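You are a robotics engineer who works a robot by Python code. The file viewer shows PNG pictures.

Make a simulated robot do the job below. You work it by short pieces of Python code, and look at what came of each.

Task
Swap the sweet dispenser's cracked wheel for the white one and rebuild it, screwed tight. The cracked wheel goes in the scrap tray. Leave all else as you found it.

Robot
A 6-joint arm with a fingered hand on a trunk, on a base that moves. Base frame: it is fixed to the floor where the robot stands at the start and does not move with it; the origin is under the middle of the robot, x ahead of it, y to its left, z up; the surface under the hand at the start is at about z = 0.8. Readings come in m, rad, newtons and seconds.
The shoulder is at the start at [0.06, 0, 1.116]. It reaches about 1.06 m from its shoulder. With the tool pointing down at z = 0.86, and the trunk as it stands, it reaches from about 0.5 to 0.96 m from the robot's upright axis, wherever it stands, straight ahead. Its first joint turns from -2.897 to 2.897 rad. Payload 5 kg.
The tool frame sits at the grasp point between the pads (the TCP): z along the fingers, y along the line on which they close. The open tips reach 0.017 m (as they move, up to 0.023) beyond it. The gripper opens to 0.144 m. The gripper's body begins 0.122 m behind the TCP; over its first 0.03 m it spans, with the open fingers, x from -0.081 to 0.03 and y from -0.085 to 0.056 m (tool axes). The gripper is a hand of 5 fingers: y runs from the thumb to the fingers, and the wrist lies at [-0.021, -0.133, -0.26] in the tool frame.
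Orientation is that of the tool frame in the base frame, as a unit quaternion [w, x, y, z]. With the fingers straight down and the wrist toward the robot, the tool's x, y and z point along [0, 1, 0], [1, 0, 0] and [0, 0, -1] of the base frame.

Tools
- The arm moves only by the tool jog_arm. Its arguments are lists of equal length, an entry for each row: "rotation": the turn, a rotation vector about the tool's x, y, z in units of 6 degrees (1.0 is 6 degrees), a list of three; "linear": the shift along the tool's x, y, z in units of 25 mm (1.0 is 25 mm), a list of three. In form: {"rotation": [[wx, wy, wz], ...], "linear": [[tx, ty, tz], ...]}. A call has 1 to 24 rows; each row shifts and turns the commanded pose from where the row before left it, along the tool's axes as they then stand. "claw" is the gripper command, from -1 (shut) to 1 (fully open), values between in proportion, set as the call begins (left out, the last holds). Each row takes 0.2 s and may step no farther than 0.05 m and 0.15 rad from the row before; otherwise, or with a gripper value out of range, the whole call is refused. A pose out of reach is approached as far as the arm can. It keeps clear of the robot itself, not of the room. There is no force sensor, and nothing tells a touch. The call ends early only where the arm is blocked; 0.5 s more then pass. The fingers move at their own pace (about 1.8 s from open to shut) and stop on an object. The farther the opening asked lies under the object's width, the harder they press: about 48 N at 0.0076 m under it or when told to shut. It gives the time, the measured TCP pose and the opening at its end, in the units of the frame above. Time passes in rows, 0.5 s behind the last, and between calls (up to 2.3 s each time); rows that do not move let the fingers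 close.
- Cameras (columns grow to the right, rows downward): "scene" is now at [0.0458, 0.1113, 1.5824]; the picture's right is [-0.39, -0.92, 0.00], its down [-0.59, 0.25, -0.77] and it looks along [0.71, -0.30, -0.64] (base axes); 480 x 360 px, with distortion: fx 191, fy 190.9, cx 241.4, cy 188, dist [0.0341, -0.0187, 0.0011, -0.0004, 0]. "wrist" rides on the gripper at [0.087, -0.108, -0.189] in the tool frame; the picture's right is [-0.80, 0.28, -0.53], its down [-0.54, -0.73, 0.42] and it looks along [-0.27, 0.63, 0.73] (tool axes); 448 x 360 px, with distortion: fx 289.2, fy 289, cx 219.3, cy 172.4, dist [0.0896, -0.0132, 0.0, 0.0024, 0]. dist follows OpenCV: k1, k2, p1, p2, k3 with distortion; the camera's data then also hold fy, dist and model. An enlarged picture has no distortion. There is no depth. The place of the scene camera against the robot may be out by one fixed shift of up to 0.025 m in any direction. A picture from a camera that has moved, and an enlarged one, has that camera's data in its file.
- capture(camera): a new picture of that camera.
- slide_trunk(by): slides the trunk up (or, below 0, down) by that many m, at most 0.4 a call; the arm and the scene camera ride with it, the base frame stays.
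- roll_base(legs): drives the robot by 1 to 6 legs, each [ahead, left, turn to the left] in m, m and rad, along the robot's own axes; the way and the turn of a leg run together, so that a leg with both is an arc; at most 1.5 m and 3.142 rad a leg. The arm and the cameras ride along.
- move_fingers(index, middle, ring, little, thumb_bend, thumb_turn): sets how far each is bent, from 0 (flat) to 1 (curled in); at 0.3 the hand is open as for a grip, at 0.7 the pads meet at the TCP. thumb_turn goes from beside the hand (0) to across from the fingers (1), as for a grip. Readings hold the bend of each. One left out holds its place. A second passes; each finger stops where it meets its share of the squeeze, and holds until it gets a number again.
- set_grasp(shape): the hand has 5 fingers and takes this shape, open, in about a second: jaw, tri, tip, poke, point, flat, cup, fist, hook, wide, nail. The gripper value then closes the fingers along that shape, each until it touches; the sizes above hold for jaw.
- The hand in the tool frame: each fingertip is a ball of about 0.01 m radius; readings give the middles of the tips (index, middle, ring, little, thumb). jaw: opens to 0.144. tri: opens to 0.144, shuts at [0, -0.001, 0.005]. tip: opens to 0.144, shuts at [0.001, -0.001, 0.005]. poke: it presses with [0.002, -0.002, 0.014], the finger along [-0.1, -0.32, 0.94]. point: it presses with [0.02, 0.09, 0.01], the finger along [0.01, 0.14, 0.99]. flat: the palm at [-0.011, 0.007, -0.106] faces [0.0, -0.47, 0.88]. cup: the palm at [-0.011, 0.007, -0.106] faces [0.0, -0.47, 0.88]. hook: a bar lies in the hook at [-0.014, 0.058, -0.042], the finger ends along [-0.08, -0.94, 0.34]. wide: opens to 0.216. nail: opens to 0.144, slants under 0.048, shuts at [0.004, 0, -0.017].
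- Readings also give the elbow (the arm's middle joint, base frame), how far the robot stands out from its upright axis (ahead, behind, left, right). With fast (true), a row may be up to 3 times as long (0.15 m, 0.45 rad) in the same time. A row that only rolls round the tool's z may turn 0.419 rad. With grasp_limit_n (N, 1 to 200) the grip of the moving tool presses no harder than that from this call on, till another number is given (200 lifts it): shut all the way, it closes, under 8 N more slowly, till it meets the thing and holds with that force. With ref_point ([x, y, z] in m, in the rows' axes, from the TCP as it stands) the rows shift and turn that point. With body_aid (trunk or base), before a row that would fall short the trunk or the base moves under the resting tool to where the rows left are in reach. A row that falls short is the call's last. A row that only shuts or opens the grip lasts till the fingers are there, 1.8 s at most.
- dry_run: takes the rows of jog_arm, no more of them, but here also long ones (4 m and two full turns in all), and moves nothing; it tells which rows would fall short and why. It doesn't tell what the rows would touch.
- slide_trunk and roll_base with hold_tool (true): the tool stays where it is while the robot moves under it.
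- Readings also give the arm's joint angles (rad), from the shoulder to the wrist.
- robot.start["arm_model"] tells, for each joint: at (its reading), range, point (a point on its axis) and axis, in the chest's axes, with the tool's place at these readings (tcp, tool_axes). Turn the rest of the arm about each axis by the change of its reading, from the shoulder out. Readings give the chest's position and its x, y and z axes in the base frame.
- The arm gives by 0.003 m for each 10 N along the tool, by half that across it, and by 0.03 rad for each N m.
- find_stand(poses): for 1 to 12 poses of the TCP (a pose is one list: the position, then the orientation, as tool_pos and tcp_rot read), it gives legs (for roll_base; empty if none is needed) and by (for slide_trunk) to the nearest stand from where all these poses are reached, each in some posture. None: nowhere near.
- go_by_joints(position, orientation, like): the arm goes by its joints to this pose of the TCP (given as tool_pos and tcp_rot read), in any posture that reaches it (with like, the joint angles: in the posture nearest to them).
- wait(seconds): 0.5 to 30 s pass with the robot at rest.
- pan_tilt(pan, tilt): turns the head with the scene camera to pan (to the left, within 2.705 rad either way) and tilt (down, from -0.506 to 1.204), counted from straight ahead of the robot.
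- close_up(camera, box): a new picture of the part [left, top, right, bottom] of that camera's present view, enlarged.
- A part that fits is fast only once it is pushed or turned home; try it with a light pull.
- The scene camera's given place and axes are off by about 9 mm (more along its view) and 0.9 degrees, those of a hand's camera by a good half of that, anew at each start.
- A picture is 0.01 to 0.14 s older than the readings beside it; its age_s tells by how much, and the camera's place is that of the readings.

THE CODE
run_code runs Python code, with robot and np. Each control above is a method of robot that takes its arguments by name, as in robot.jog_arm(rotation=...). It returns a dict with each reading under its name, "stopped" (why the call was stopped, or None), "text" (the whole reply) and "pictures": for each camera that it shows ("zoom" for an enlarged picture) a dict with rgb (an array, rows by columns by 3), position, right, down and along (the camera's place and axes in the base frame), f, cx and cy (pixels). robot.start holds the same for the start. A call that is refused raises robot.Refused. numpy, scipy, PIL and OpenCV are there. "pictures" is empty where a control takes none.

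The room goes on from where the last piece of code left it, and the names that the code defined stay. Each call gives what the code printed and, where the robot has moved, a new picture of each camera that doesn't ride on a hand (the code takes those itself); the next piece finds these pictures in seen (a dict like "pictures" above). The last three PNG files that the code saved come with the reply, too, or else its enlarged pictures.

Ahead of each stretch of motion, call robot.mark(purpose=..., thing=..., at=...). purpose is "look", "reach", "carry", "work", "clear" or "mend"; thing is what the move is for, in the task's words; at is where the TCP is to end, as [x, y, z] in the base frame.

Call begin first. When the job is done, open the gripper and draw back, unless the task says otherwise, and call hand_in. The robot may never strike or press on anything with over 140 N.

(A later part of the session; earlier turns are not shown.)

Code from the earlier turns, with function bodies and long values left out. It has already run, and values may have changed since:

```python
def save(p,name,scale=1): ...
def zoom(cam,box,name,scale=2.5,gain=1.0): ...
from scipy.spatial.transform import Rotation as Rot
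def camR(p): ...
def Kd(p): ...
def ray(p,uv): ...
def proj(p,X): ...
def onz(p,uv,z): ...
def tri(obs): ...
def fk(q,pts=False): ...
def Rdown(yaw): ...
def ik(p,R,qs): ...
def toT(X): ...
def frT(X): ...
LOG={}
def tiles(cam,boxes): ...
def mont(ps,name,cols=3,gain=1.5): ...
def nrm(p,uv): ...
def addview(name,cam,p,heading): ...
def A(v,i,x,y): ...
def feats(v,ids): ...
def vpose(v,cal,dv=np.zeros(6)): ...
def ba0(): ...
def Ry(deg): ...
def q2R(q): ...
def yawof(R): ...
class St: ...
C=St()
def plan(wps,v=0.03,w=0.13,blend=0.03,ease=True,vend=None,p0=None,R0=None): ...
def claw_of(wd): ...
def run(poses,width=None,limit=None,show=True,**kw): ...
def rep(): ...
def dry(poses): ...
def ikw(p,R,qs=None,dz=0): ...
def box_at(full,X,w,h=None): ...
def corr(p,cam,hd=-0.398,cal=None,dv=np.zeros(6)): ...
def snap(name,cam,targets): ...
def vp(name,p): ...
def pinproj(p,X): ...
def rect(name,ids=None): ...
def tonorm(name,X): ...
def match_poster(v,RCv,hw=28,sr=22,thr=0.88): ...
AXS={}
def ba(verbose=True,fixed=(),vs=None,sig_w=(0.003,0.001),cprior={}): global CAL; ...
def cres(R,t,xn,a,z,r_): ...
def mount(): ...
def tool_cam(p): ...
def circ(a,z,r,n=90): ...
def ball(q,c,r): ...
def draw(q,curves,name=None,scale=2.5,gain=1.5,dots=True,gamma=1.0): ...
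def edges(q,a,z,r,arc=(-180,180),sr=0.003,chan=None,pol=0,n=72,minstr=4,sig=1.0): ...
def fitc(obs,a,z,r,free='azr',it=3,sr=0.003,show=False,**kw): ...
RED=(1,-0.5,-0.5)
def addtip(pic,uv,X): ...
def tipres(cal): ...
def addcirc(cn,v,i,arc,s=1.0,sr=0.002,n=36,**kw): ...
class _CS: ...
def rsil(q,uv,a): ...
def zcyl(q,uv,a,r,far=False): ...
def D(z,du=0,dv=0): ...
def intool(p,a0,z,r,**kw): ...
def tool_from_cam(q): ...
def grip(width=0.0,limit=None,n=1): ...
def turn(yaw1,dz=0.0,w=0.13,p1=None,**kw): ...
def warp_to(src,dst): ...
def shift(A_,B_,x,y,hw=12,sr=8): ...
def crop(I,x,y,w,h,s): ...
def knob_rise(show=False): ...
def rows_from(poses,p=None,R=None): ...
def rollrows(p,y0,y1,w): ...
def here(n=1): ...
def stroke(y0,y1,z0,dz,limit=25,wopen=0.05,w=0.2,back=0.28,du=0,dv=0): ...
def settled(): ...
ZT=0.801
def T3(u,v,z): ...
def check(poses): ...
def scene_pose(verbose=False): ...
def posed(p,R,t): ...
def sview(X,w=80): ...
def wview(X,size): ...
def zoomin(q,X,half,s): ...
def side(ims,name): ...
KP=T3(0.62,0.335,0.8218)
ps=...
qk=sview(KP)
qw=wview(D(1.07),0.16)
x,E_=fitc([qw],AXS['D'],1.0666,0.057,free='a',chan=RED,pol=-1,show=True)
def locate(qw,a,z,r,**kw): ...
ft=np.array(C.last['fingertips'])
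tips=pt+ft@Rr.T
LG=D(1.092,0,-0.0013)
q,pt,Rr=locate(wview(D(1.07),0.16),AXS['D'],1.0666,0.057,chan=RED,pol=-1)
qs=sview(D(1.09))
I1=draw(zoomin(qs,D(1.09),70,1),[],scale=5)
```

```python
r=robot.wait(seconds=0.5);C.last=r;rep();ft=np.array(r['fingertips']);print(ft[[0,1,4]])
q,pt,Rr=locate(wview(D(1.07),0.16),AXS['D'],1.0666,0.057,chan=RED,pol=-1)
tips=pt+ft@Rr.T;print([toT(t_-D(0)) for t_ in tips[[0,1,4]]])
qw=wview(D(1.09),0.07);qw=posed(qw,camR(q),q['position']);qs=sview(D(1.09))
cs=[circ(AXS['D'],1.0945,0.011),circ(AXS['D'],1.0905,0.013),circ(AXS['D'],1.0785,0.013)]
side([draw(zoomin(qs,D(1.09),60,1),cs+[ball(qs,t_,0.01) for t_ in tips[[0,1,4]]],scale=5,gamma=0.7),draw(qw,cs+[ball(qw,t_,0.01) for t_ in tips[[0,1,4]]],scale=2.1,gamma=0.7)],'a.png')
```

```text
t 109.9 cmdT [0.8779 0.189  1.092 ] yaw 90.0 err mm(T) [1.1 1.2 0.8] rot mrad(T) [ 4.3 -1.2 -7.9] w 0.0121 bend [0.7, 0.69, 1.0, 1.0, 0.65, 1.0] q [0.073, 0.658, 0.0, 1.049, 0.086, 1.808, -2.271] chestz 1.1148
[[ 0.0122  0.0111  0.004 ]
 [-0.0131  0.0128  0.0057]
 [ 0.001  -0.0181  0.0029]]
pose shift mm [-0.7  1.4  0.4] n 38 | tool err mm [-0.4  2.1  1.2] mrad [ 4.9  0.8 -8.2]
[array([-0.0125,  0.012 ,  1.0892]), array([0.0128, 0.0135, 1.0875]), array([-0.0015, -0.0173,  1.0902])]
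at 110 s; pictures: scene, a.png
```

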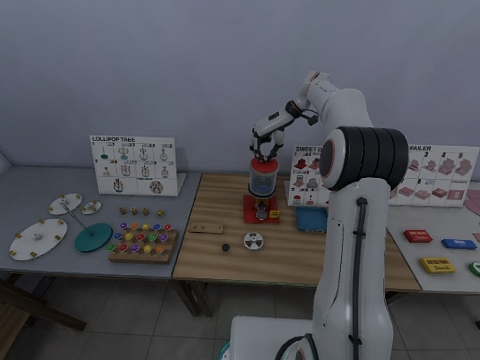

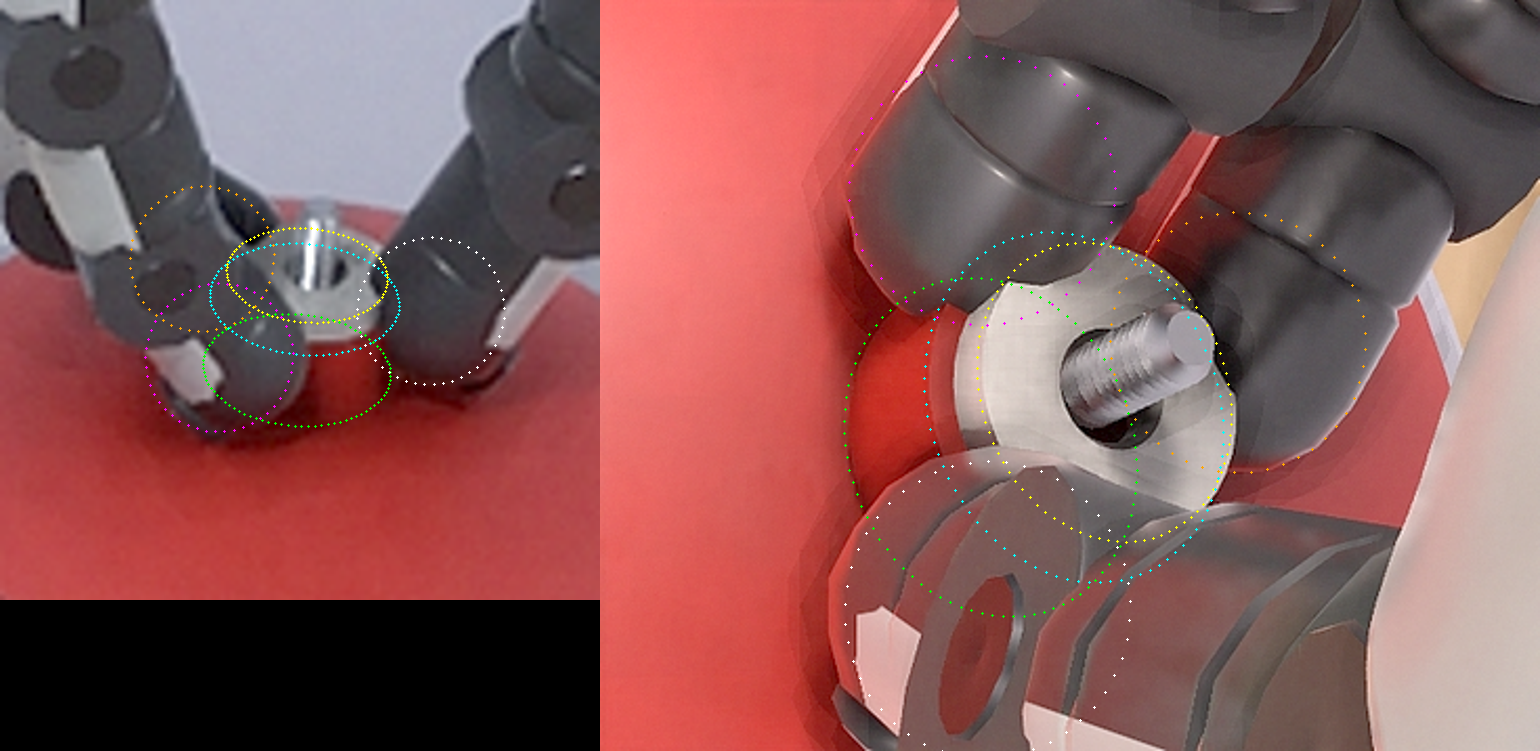

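```python
robot.mark(purpose='carry',thing='lid',at=list(T3(0.64,0.06,0.83)))
A1=sview(D(1.09))
run(here(2)+[(LG+[0,0,0.002],Ry(90)),(LG+[0,0,0.005],Ry(90))],width=0.0,limit=7)
ft=np.array(C.last['fingertips']);print(ft[[0,1,4]]);settled()
A2=sview(D(1.09))
side([draw(zoomin(A1,D(1.075),100,1),[],scale=3.5,gamma=0.8),draw(zoomin(A2,D(1.075),100,1),[],scale=3.5,gamma=0.8)],'a.png')
draw(wview(D(1.095),0.07),[],'b.png',scale=2,gamma=0.8)
```

```text
t 111.2 cmdT [0.8779 0.189  1.097 ] yaw 90.0 err mm(T) [ 1.   0.1 -0.6] rot mrad(T) [-0.4  2.   0.3] w 0.0117 bend [0.7, 0.69, 1.0, 1.0, 0.65, 1.0] q [0.072, 0.665, 0.0, 1.03, 0.072, 1.831, -2.279] chestz 1.1147
[[ 0.0122  0.0111  0.004 ]
 [-0.0115  0.0132  0.0043]
 [-0.0004 -0.0177  0.0041]]
settled err mm [ 1.5  1.2 -0.8] mrad [2.6 2.3 1.4]
at 111 s; pictures: scene, a.png, b.png
```

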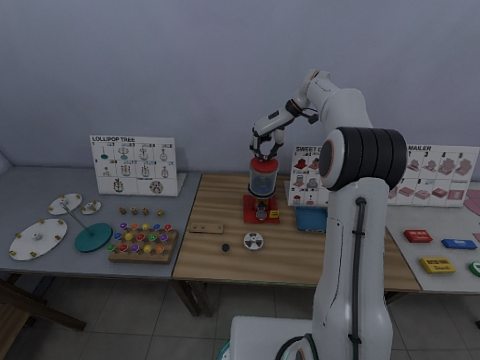

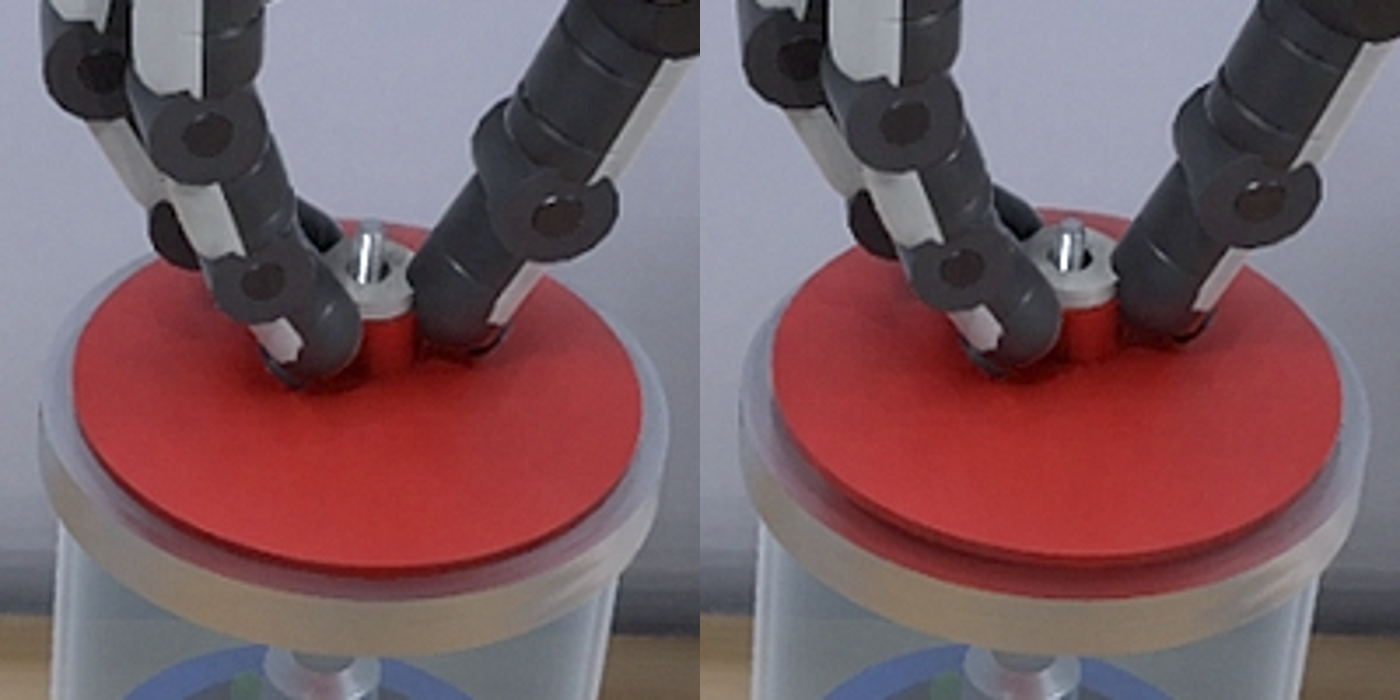

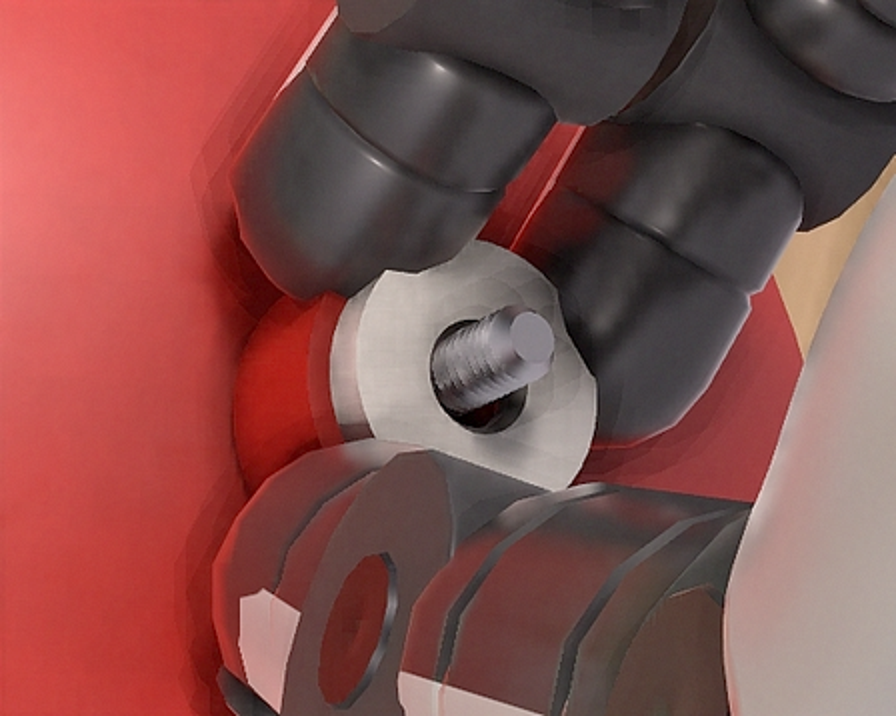

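```python
LP=T3(0.64,0.06,ZT+0.042)
up=LG+[0,0,0.043]
p1=plan([(up,Ry(90))],v=0.007)[:-1];p1=p1+plan([(LG+[0,0,0.062],Ry(90)),(T3(0.775,0.135,1.16),Ry(82))],v=0.022,p0=p1[-1][0],R0=Ry(90),blend=0.012)
check(p1);run(p1)
scene_pose(True)
qs=sview(D(1.02));qs2=sview(C.p-[0,0,0.02]);qw=wview(D(1.03),0.2)
LOG['a_open']=dict(qs=qs,qw=qw)
draw(qs,[],'a.png');draw(qs2,[],'b.png',scale=2);draw(qw,[],'c.png',scale=2)
```

```text
rows 14 ik err 0.0000 lo [ 0.07  0.28  0.    0.91  0.    1.78 -2.28] hi [ 0.19  0.67  0.    1.44  0.1   1.96 -2.25]
t 114.4 cmdT [0.775 0.135 1.16 ] yaw 82.0 err mm(T) [0.1 2.  0.6] rot mrad(T) [ 1.5  4.2 -2.2] w 0.0107 bend [0.7, 0.69, 1.0, 1.0, 0.66, 1.0] q [0.188, 0.284, 0.0, 1.436, 0.096, 1.787, -2.25] chestz 1.1161
scene drift mrad [ 0.01  0.04 -0.07] n 22 rms px 0.14 [0.3111 0.1521 1.5709]
at 114 s; pictures: scene, a.png, b.png, c.png
```

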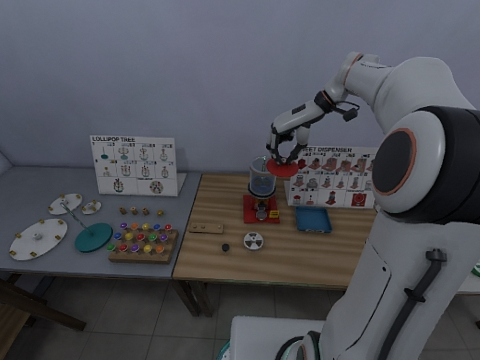

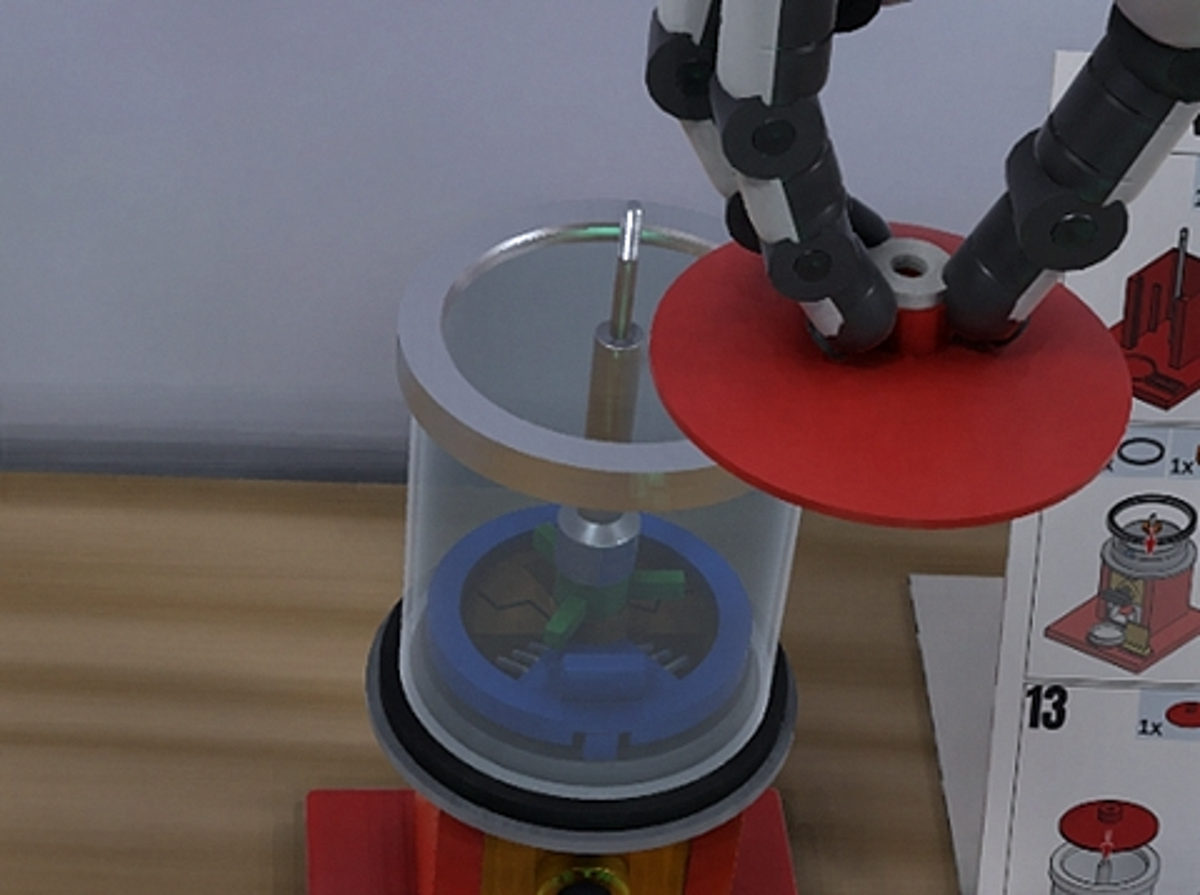

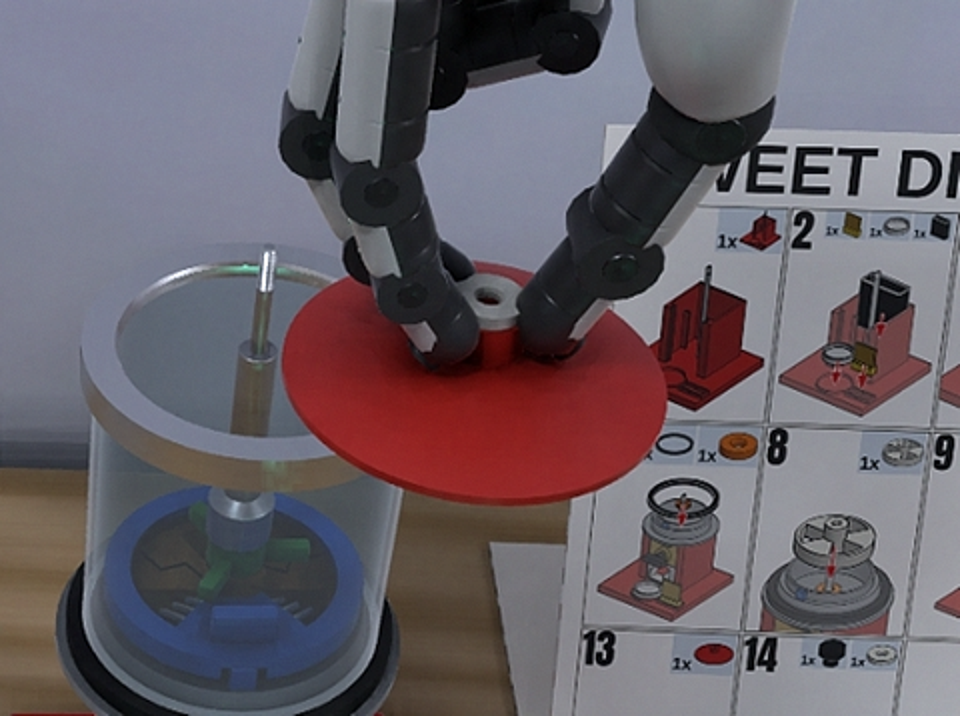

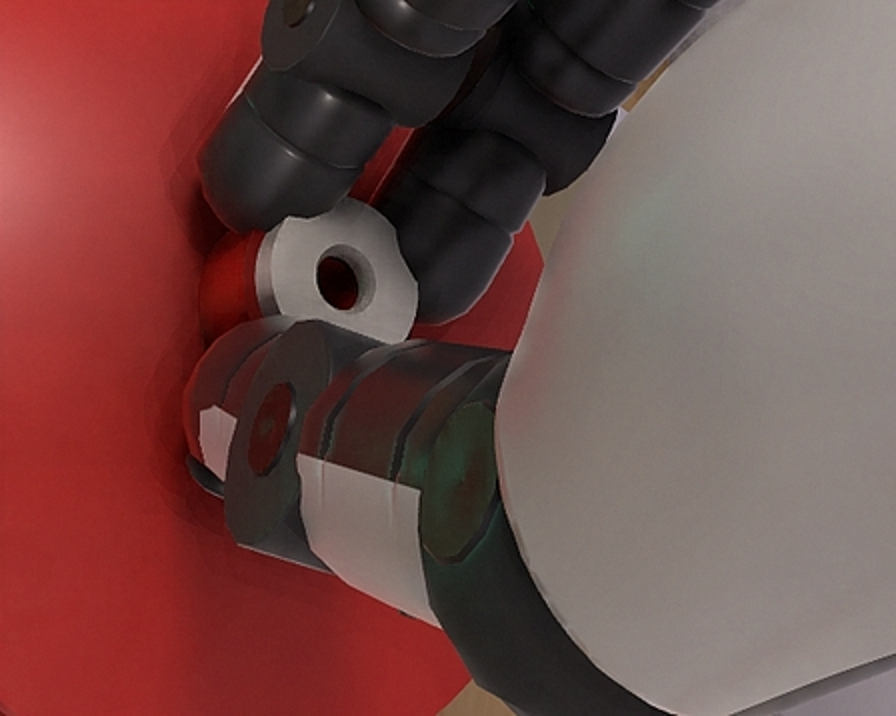

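```python
p2=plan([(T3(0.665,0.072,1.09),Ry(74)),(LP+[0,0,0.07],Ry(66)),(LP,Ry(66))],v=0.035,blend=0.05);check(p2);run(p2)
pt,Rr=settled();scene_pose(True)
qs=sview(C.p-[0,0,0.02]);qw=wview(C.p-[0,0,0.026],0.16)
x,E_=fitc([qw],C.p[:2],C.p[2]-0.026,0.057,free='az',chan=(1,-1.5,0.3),pol=-1,sr=0.005,show=True)
x2,E_=fitc([qs],x[:2],x[2],0.057,free='a',chan=(1,-1.5,0.3),pol=-1,sr=0.004,show=True)
side([draw(zoomin(qs,C.p-[0,0,0.02],110,1),[circ(x[:2],x[2],0.057)],scale=3),draw(qw,[circ(x[:2],x[2],0.057)],scale=1.8)],'a.png')
```

```text
rows 13 ik err 0.0000 lo [ 0.21  0.03  0.    1.52  0.11  0.96 -2.62] hi [ 0.44  0.35  0.    2.25  0.71  1.74 -2.26]
t 118.1 cmdT [0.64  0.06  0.843] yaw 66.0 err mm(T) [0.7 1.6 1.1] rot mrad(T) [-6.   2.1  3.5] w 0.0102 bend [0.69, 0.68, 1.0, 1.0, 0.66, 1.0] q [0.436, 0.344, 0.0, 2.248, 0.696, 0.963, -2.608] chestz 1.1161
settled err mm [-0.3 -1.3  1.7] mrad [-3.2  2.4  1.4]
scene drift mrad [ 0.04  0.12 -0.03] n 24 rms px 0.07 [0.3106 0.1519 1.571 ]
fit uv [0.6393 0.0572] z 0.8181 r 0.0570 n [38] med px 0.57
fit uv [0.6387 0.0608] z 0.8181 r 0.0570 n [55] med px 0.36
at 118 s; pictures: scene, a.png
```

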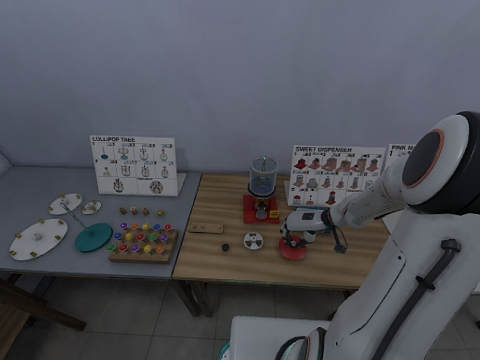

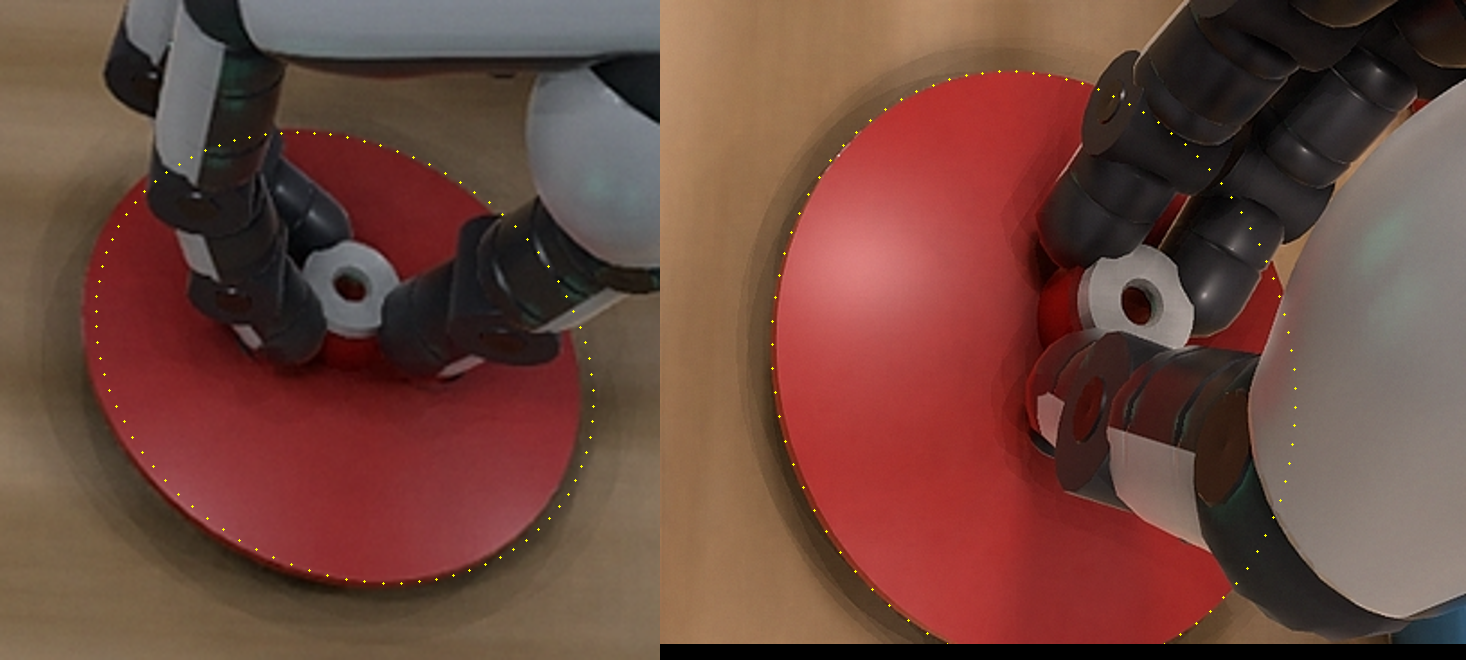

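```python
RD2=(1,-1.5,0.3)
def lidz(a,z):
    qs=sview(np.r_[a,z]);x,E_=fitc([qs],a,z,0.057,free='z',chan=RD2,pol=-1,sr=0.004,arc=(100,260));print('lid rim z %.4f'%x[2]);return x[2]
aL=x2[:2].copy();z0=lidz(aL,0.818)
run(plan([(C.p-[0,0,0.0105],C.R.copy())],v=0.005));settled();z1=lidz(aL,z0-0.0105)
if z0-z1>0.0092:
    run(plan([(C.p-[0,0,0.0045],C.R.copy())],v=0.003));settled();z2=lidz(aL,z1-0.004)
```

```text
lid rim z 0.8205
t 119.3 cmdT [0.64   0.06   0.8325] yaw 66.0 err mm(T) [-0.2  1.6  4.5] rot mrad(T) [0.  0.  0.9] w 0.0092 bend [0.69, 0.69, 1.0, 1.0, 0.66, 1.0] q [0.436, 0.367, 0.0, 2.248, 0.721, 0.953, -2.632] chestz 1.1167
settled err mm [1.2 1.4 4.8] mrad [0.3 0.6 1.6]
lid rim z 0.8099
t 120.1 cmdT [0.64  0.06  0.828] yaw 66.0 err mm(T) [-0.1  1.8  8.7] rot mrad(T) [ 6.  -0.1 -0.9] w 0.0091 bend [0.7, 0.69, 1.0, 1.0, 0.66, 1.0] q [0.44, 0.372, 0.0, 2.244, 0.724, 0.958, -2.637] chestz 1.1168
settled err mm [1.6 1.6 7.3] mrad [ 6.5  1.2 -0.1]
lid rim z 0.8102
at 120 s; pictures: scene, 235_zoom.png, 238_zoom.png, 241_zoom.png
```

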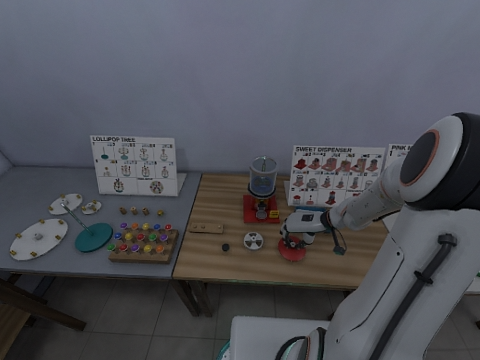

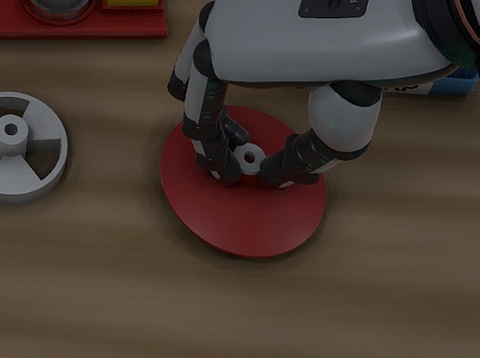

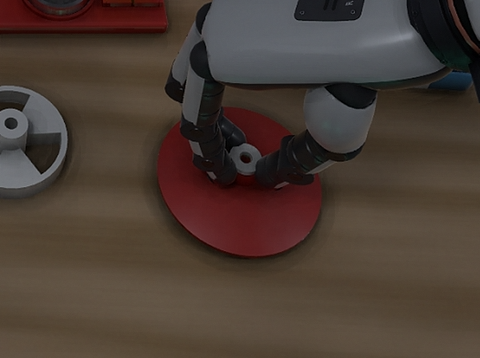

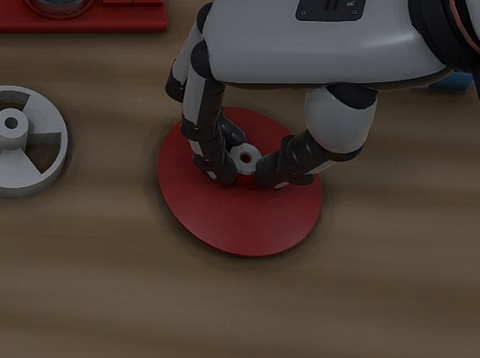

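```python
LP=T3(0.64,0.06,0.8358)
robot.mark(purpose='clear',thing='lid',at=list(LP+[0,0,0.05]))
run(plan([(LP,Ry(66))],v=0.005),show=False);pt,_=settled();LID_PARK=dict(cmd=C.p.copy(),tcp=np.array(C.last['tool_pos']))
grip(0.042)
qs=sview(LP);I1=draw(zoomin(qs,LP-[0,0,0.01],60,1),[],scale=5)
robot.mark(purpose='reach',thing='globe',at=list(D(1.025)))
ps=plan([(LP+[0,0,0.07],Ry(66)),(T3(0.69,0.09,1.09),Ry(76)),(T3(0.79,0.15,1.16),Ry(86)),(D(1.155),Ry(90)),(D(1.095),Ry(90))],v=0.04,blend=0.04);check(ps)
run(ps[:3],show=False);run(ps[3:],width=0.144);pt,Rr=settled()
scene_pose(True);qs=sview(LP);I2=draw(zoomin(qs,LP-[0,0,0.01],60,1),[],scale=5);side([I1,I2],'a.png')
qs=sview(D(1.12),90);draw(qs,[],'b.png');print(C.last['fingertips'])
```

```text
settled err mm [1.5 0.4 1.7] mrad [-0.1  1.5  1.8]
t 122.5 cmdT [0.64   0.06   0.8358] yaw 66.0 err mm(T) [-0.4  1.3  1.6] rot mrad(T) [-2.   2.   0.9] w 0.0425 bend [0.58, 0.58, 0.95, 0.96, 0.58, 1.0] q [0.436, 0.365, 0.0, 2.248, 0.717, 0.951, -2.628] chestz 1.1166
rows 16 ik err 0.0000 lo [ 0.07  0.08  0.    0.94  0.02  0.98 -2.6 ] hi [ 0.44  0.67  0.    2.25  0.68  1.93 -2.27]
t 126.8 cmdT [0.8779 0.1903 1.095 ] yaw 90.0 err mm(T) [0.8 0.9 0.1] rot mrad(T) [ 1.9 10.6 -3.6] w 0.1374 bend [0.3, 0.3, 0.95, 0.96, 0.33, 0.97] q [0.068, 0.67, 0.0, 1.023, 0.068, 1.834, -2.267] chestz 1.1151
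settled err mm [1.2 0.3 0.3] mrad [ 0.8  7.  -5. ]
scene drift mrad [0.09 0.29 0.12] n 23 rms px 0.39 [0.312  0.152  1.5709]
[[0.0121, 0.0811, 0.0049], [-0.0121, 0.0824, 0.0044], [-0.035, -0.0102, -0.0781], [-0.0511, -0.0118, -0.0875], [0.0005, -0.0829, 0.0028]]
at 130 s; pictures: scene, a.png, b.png
```

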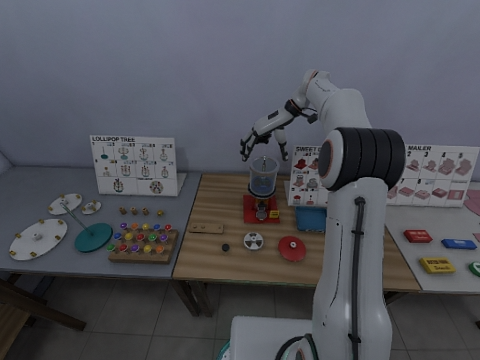

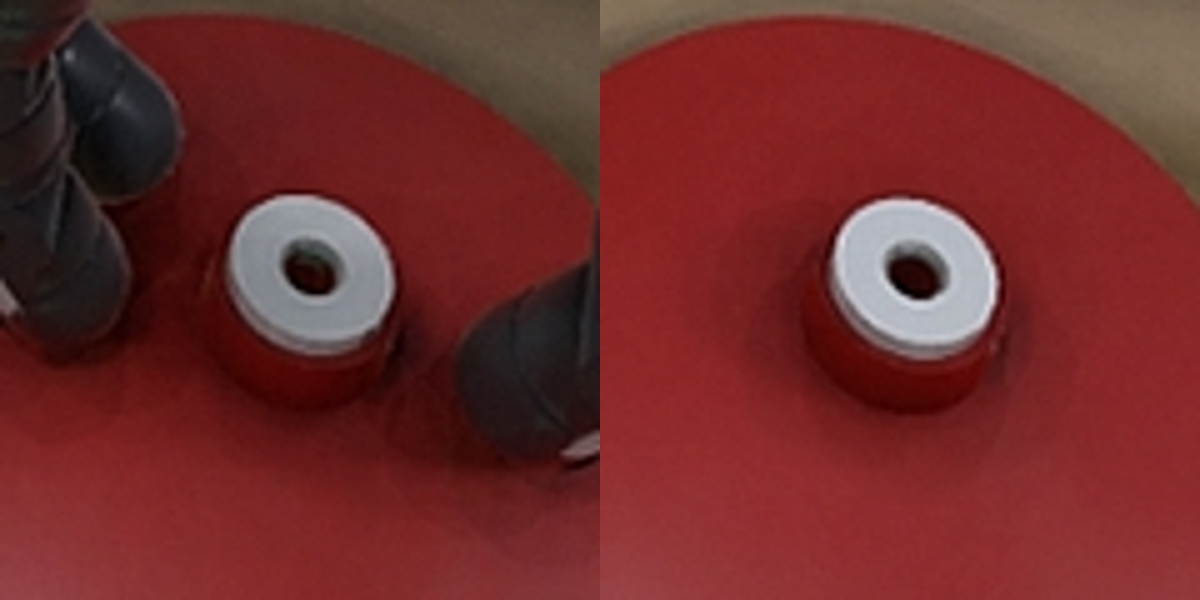

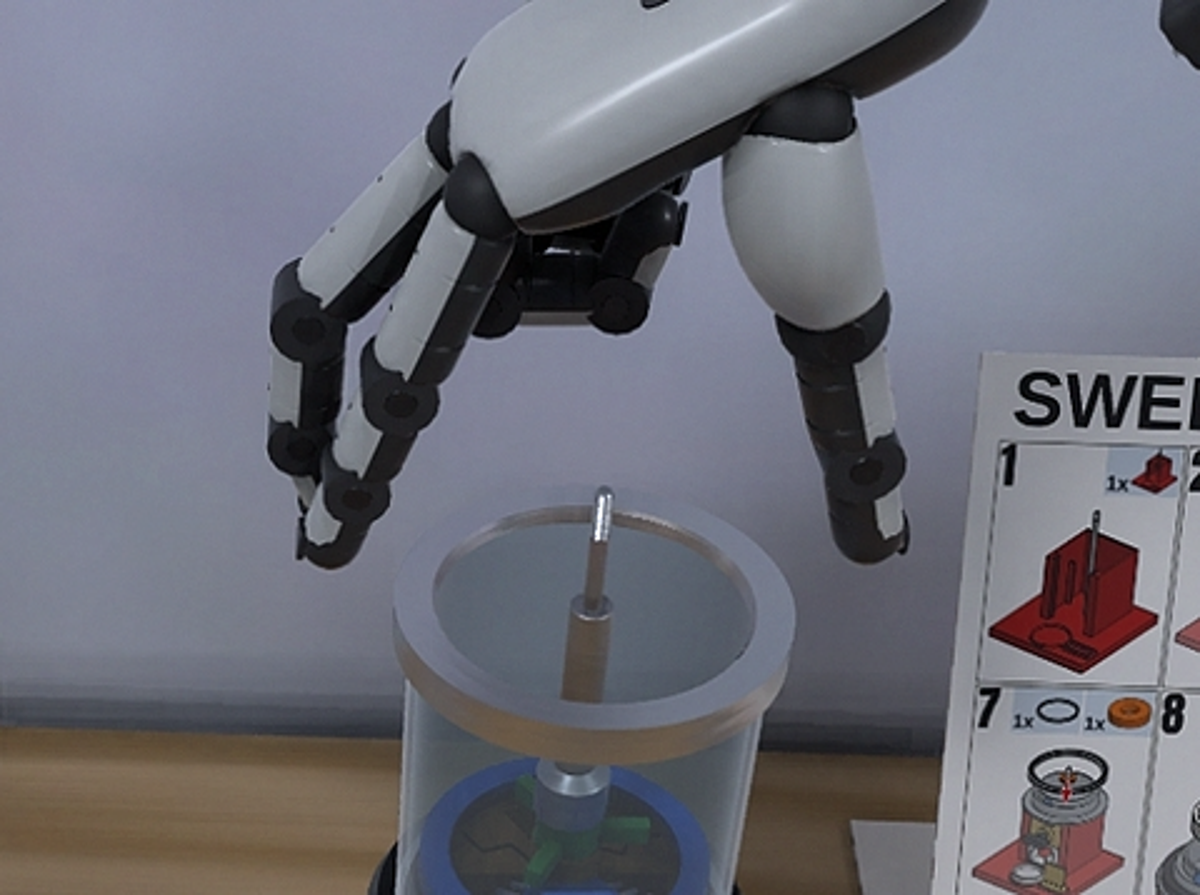

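```python
qs=sview(D(1.04))
xi,E_=fitc([qs],AXS['D'],1.063,0.050,free='zr',sr=0.002,arc=(-100,100),show=True,minstr=2)
xo,E_=fitc([qs],AXS['D'],xi[2],0.0625,free='r',sr=0.002,arc=(-70,70),show=True,minstr=1)
xb,E_=fitc([qs],AXS['D'],1.049,xo[3],free='z',sr=0.002,arc=(-70,70),show=True,minstr=1.5)
qw=wview(D(1.06),0.19)
cs=[circ(y[:2],y[2],y[3]) for y in (xi,xo,xb)]
draw(zoomin(qs,D(1.05),110,1),cs,'a.png',scale=5);draw(qw,cs,'b.png')
```

```text
fit uv [0.8779 0.1903] z 1.0634 r 0.0500 n [30] med px 0.40
fit uv [0.8779 0.1903] z 1.0634 r 0.0619 n [27] med px 0.27
fit uv [0.8779 0.1903] z 1.0494 r 0.0619 n [25] med px 0.30
at 133 s; pictures: a.png, b.png
```

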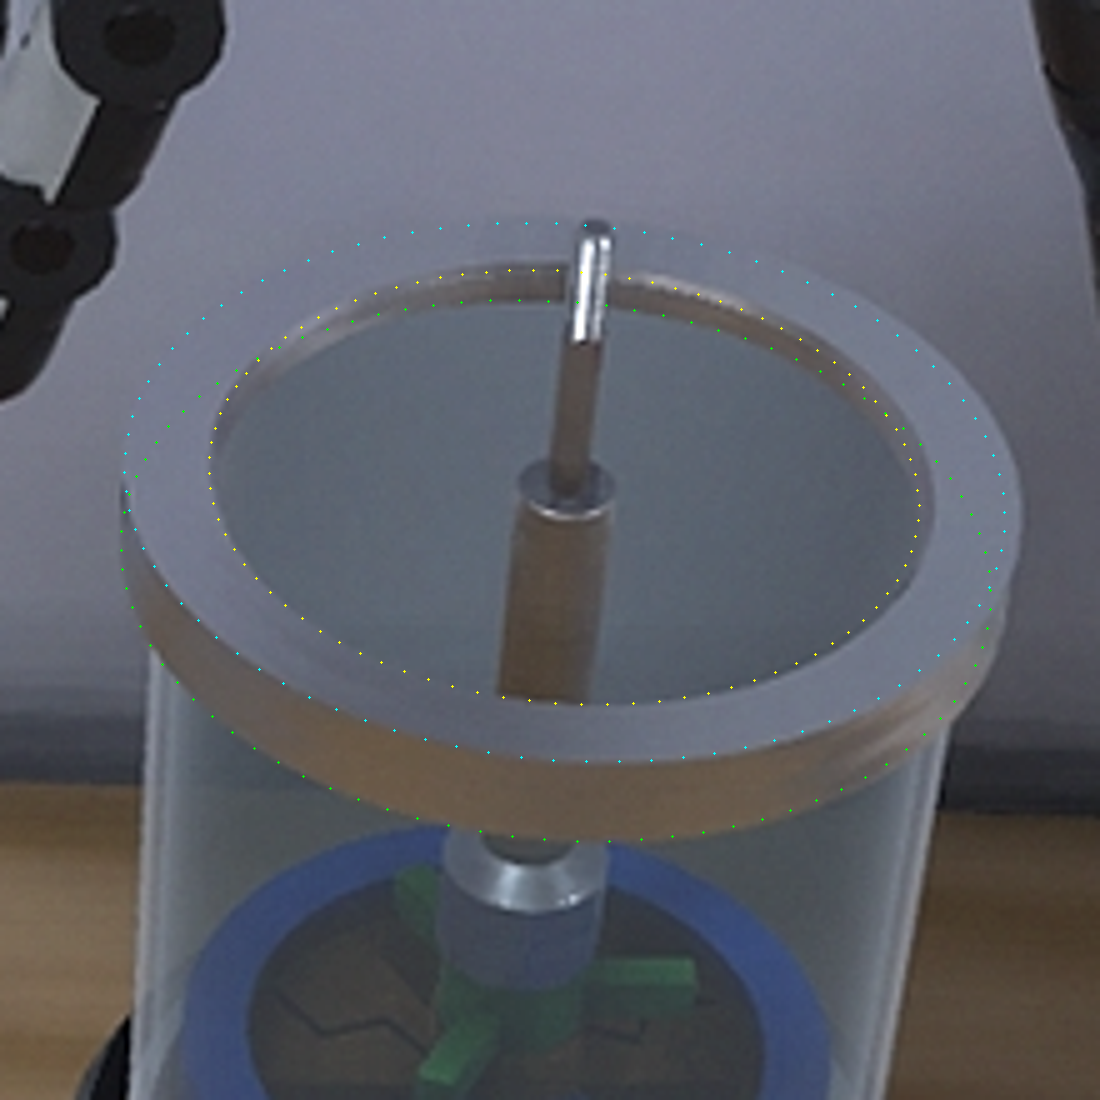

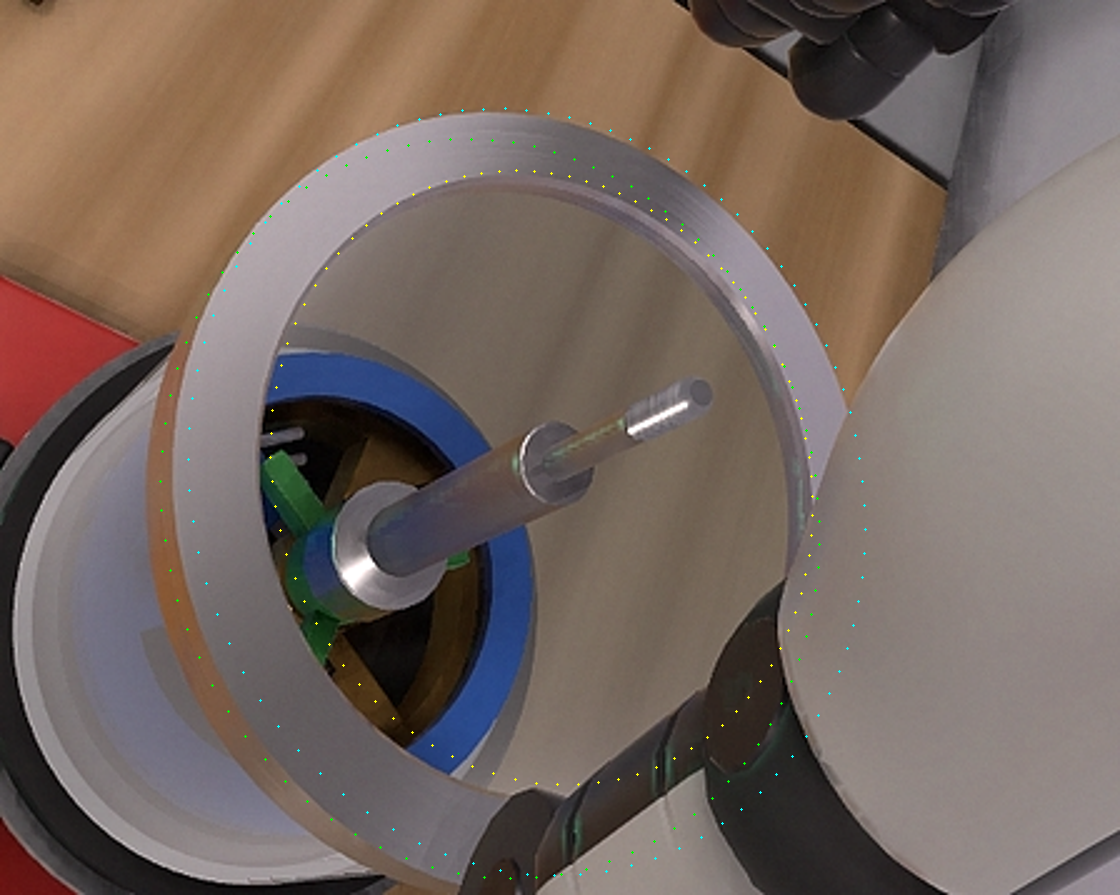

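```python
RGp=D(1.064,-0.0005,-0.002)
robot.mark(purpose='reach',thing='top ring',at=list(RGp))
run(plan([(RGp,Ry(90))],v=0.012),show=False)
grip(0.0,15);print(np.array(C.last['fingertips'])[[0,1,4]])
A1=sview(D(1.04))
robot.mark(purpose='carry',thing='top ring',at=list(T3(0.585,0.445,0.816)))
run(plan([(RGp+[0,0,0.006],Ry(90))],v=0.003));print(np.array(C.last['fingertips'])[[0,1,4]]);settled()
A2=sview(D(1.04))
side([draw(zoomin(A1,D(1.04),135,1),[],scale=2.8),draw(zoomin(A2,D(1.04),135,1),[],scale=2.8)],'a.png')
```

```text
t 137.3 cmdT [0.8774 0.1883 1.064 ] yaw 90.0 err mm(T) [-0.2  0.2  1.5] rot mrad(T) [ 2.3  8.6 -3.6] w 0.1209 bend [0.36, 0.36, 0.99, 1.0, 0.38, 0.98] q [0.073, 0.672, 0.0, 1.096, 0.11, 1.754, -2.281] chestz 1.1151
[[ 0.0128  0.071   0.0061]
 [-0.012   0.0712  0.0064]
 [ 0.0001 -0.0676  0.0045]]
t 138.5 cmdT [0.8774 0.1883 1.07  ] yaw 90.0 err mm(T) [-0.2 -0.1  0.7] rot mrad(T) [ 2.3  8.6 -3.6] w 0.12 bend [0.36, 0.36, 1.0, 1.0, 0.38, 0.98] q [0.073, 0.67, 0.0, 1.084, 0.101, 1.768, -2.279] chestz 1.115
[[ 0.0121  0.0689  0.0062]
 [-0.012   0.0712  0.0064]
 [ 0.0001 -0.0676  0.0045]]
settled err mm [ 0.4 -0.4  0.8] mrad [ 2.   6.3 -4.9]
at 138 s; pictures: scene, a.png
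```

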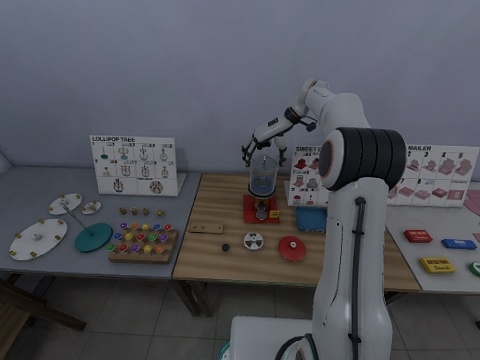

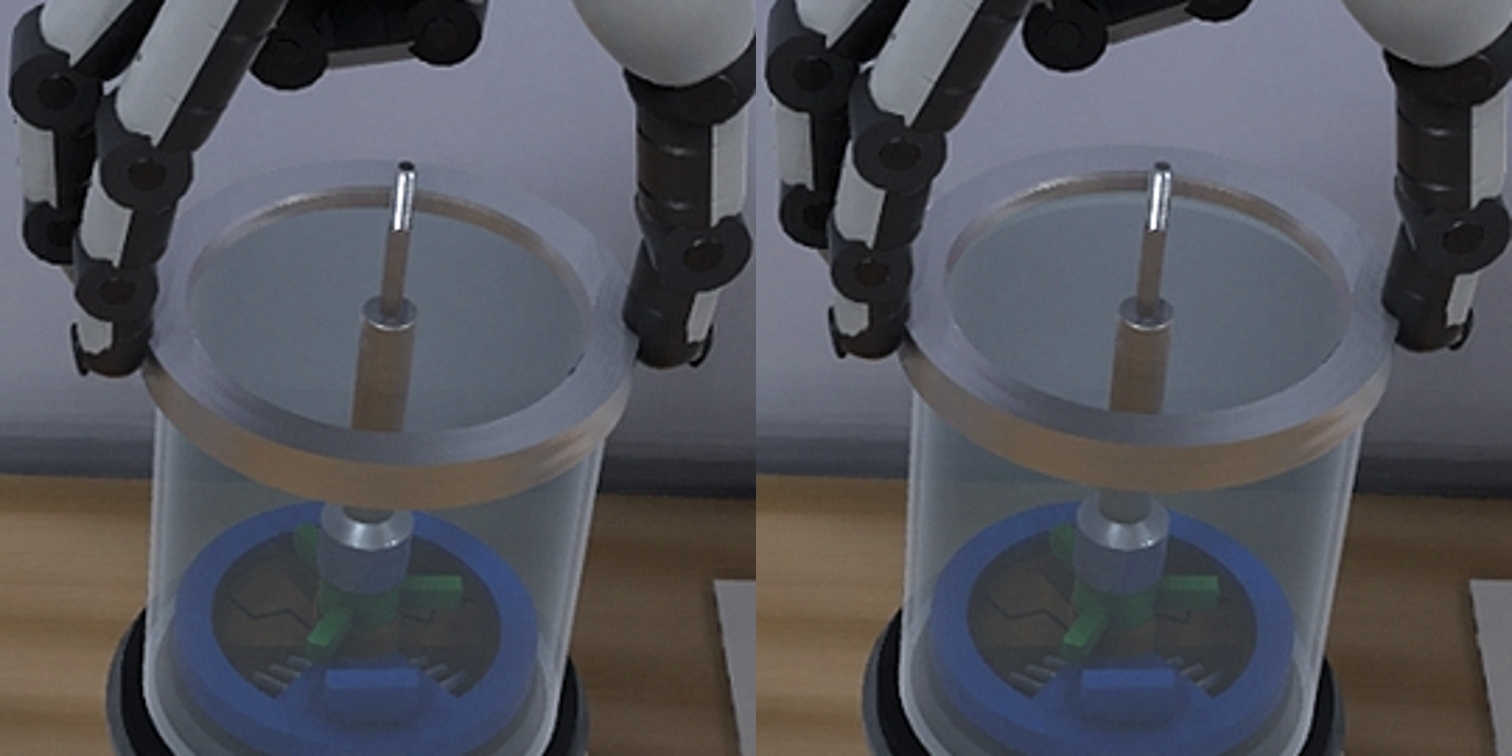

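```python
RP=T3(0.588,0.447,0.826)
p1=plan([(RGp+[0,0,0.018],Ry(90))],v=0.006,ease=False)
p2=plan([(RGp+[0,0,0.085],Ry(90)),(T3(0.76,0.30,1.15),Ry(78)),(T3(0.61,0.43,1.05),Ry(62)),(RP+[0,0,0.06],Ry(58)),(RP,Ry(58))],v=0.036,blend=0.03,p0=p1[-1][0],R0=Ry(90))
check(p1+p2);run(p1+p2);pt,Rr=settled()
scene_pose(True);qs=sview(D(1.0));LOG['a_globe']=qs;draw(qs,[],'a.png')
draw(wview(C.p,0.22),[],'b.png',scale=2)
```

```text
rows 23 ik err 0.0000 lo [-0.64 -0.09  0.    0.96  0.02  0.26 -2.57] hi [ 0.07  0.67  0.    2.35  2.1   1.92 -1.14]
t 144.2 cmdT [0.588 0.447 0.826] yaw 58.0 err mm(T) [0.2 1.  2. ] rot mrad(T) [-1.7  4.1 -0.9] w 0.1195 bend [0.36, 0.36, 1.0, 1.0, 0.38, 0.99] q [-0.641, 0.33, 0.0, 2.346, 2.072, 0.302, -2.538] chestz 1.1157
settled err mm [-0.   2.   0.6] mrad [-1.8  1.9  0.7]
scene drift mrad [-0.6  -0.66 -0.21] n 14 rms px 0.14 [0.3111 0.1538 1.5708]
at 144 s; pictures: scene, a.png, b.png
```

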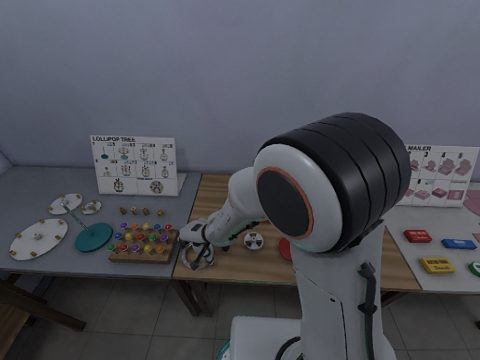

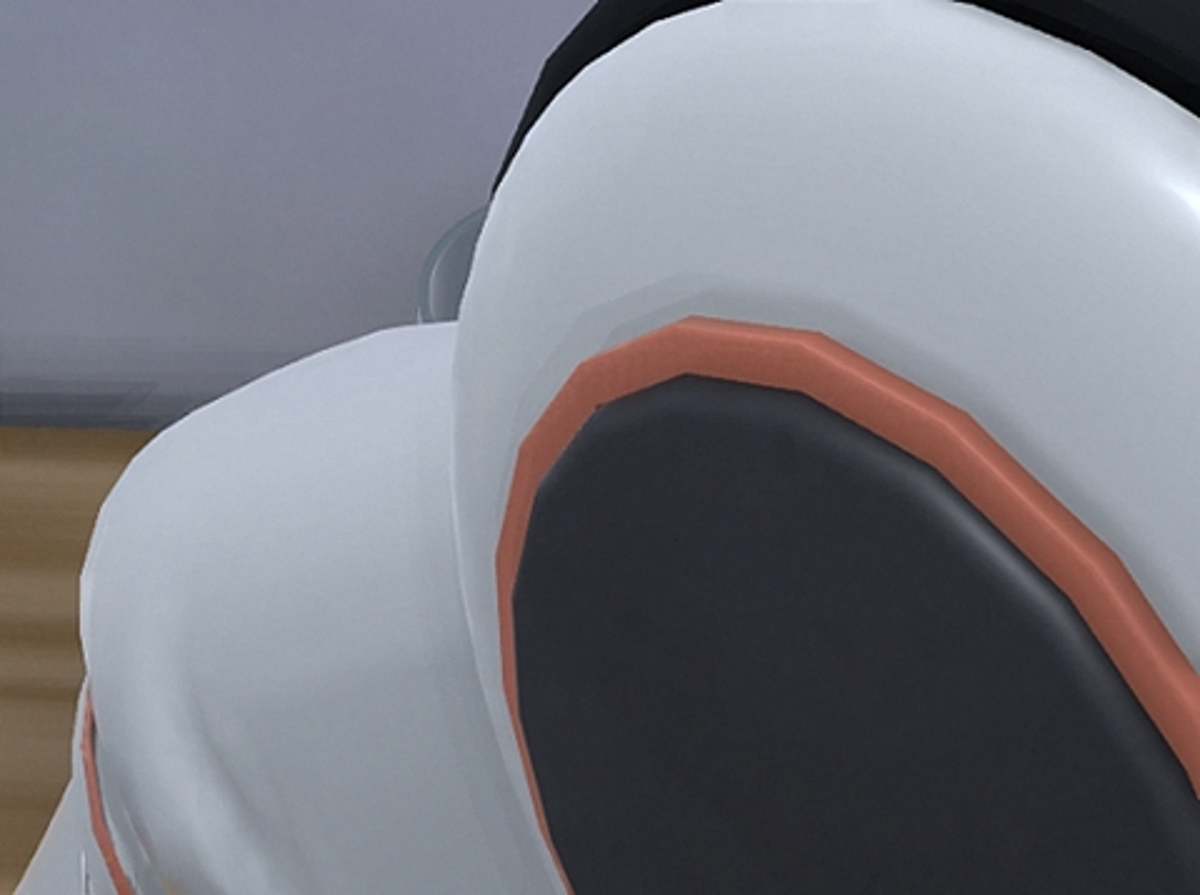

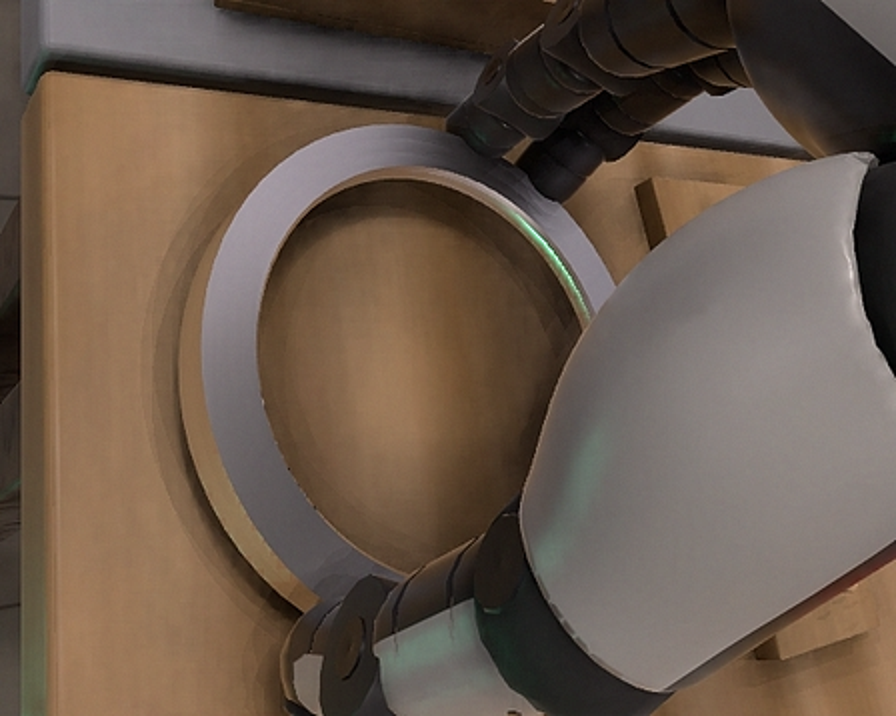

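```python
RP=T3(0.588,0.447,0.8166)
run(plan([(RP,Ry(58))],v=0.004));pt,Rr=settled();RING_PARK=dict(cmd=C.p.copy(),tcp=np.array(C.last['tool_pos']))
qw=wview(C.p,0.22);x,E_=fitc([qw],C.p[:2],0.815,0.051,free='az',sr=0.004,arc=(-110,110),show=True)
draw(qw,[circ(x[:2],x[2],x[3])],'b.png',scale=2)
```

```text
t 145.3 cmdT [0.588  0.447  0.8166] yaw 58.0 err mm(T) [2.3 0.4 2.4] rot mrad(T) [-1.7  4.1 -0.9] w 0.1195 bend [0.36, 0.36, 1.0, 1.0, 0.38, 0.99] q [-0.639, 0.356, 0.0, 2.34, 2.131, 0.318, -2.609] chestz 1.1157
settled err mm [1.8 0.8 1.9] mrad [-2.9  2.  -0.1]
fit uv [0.5928 0.4474] z 0.8121 r 0.0510 n [20] med px 0.72
at 145 s; pictures: scene, b.png
```

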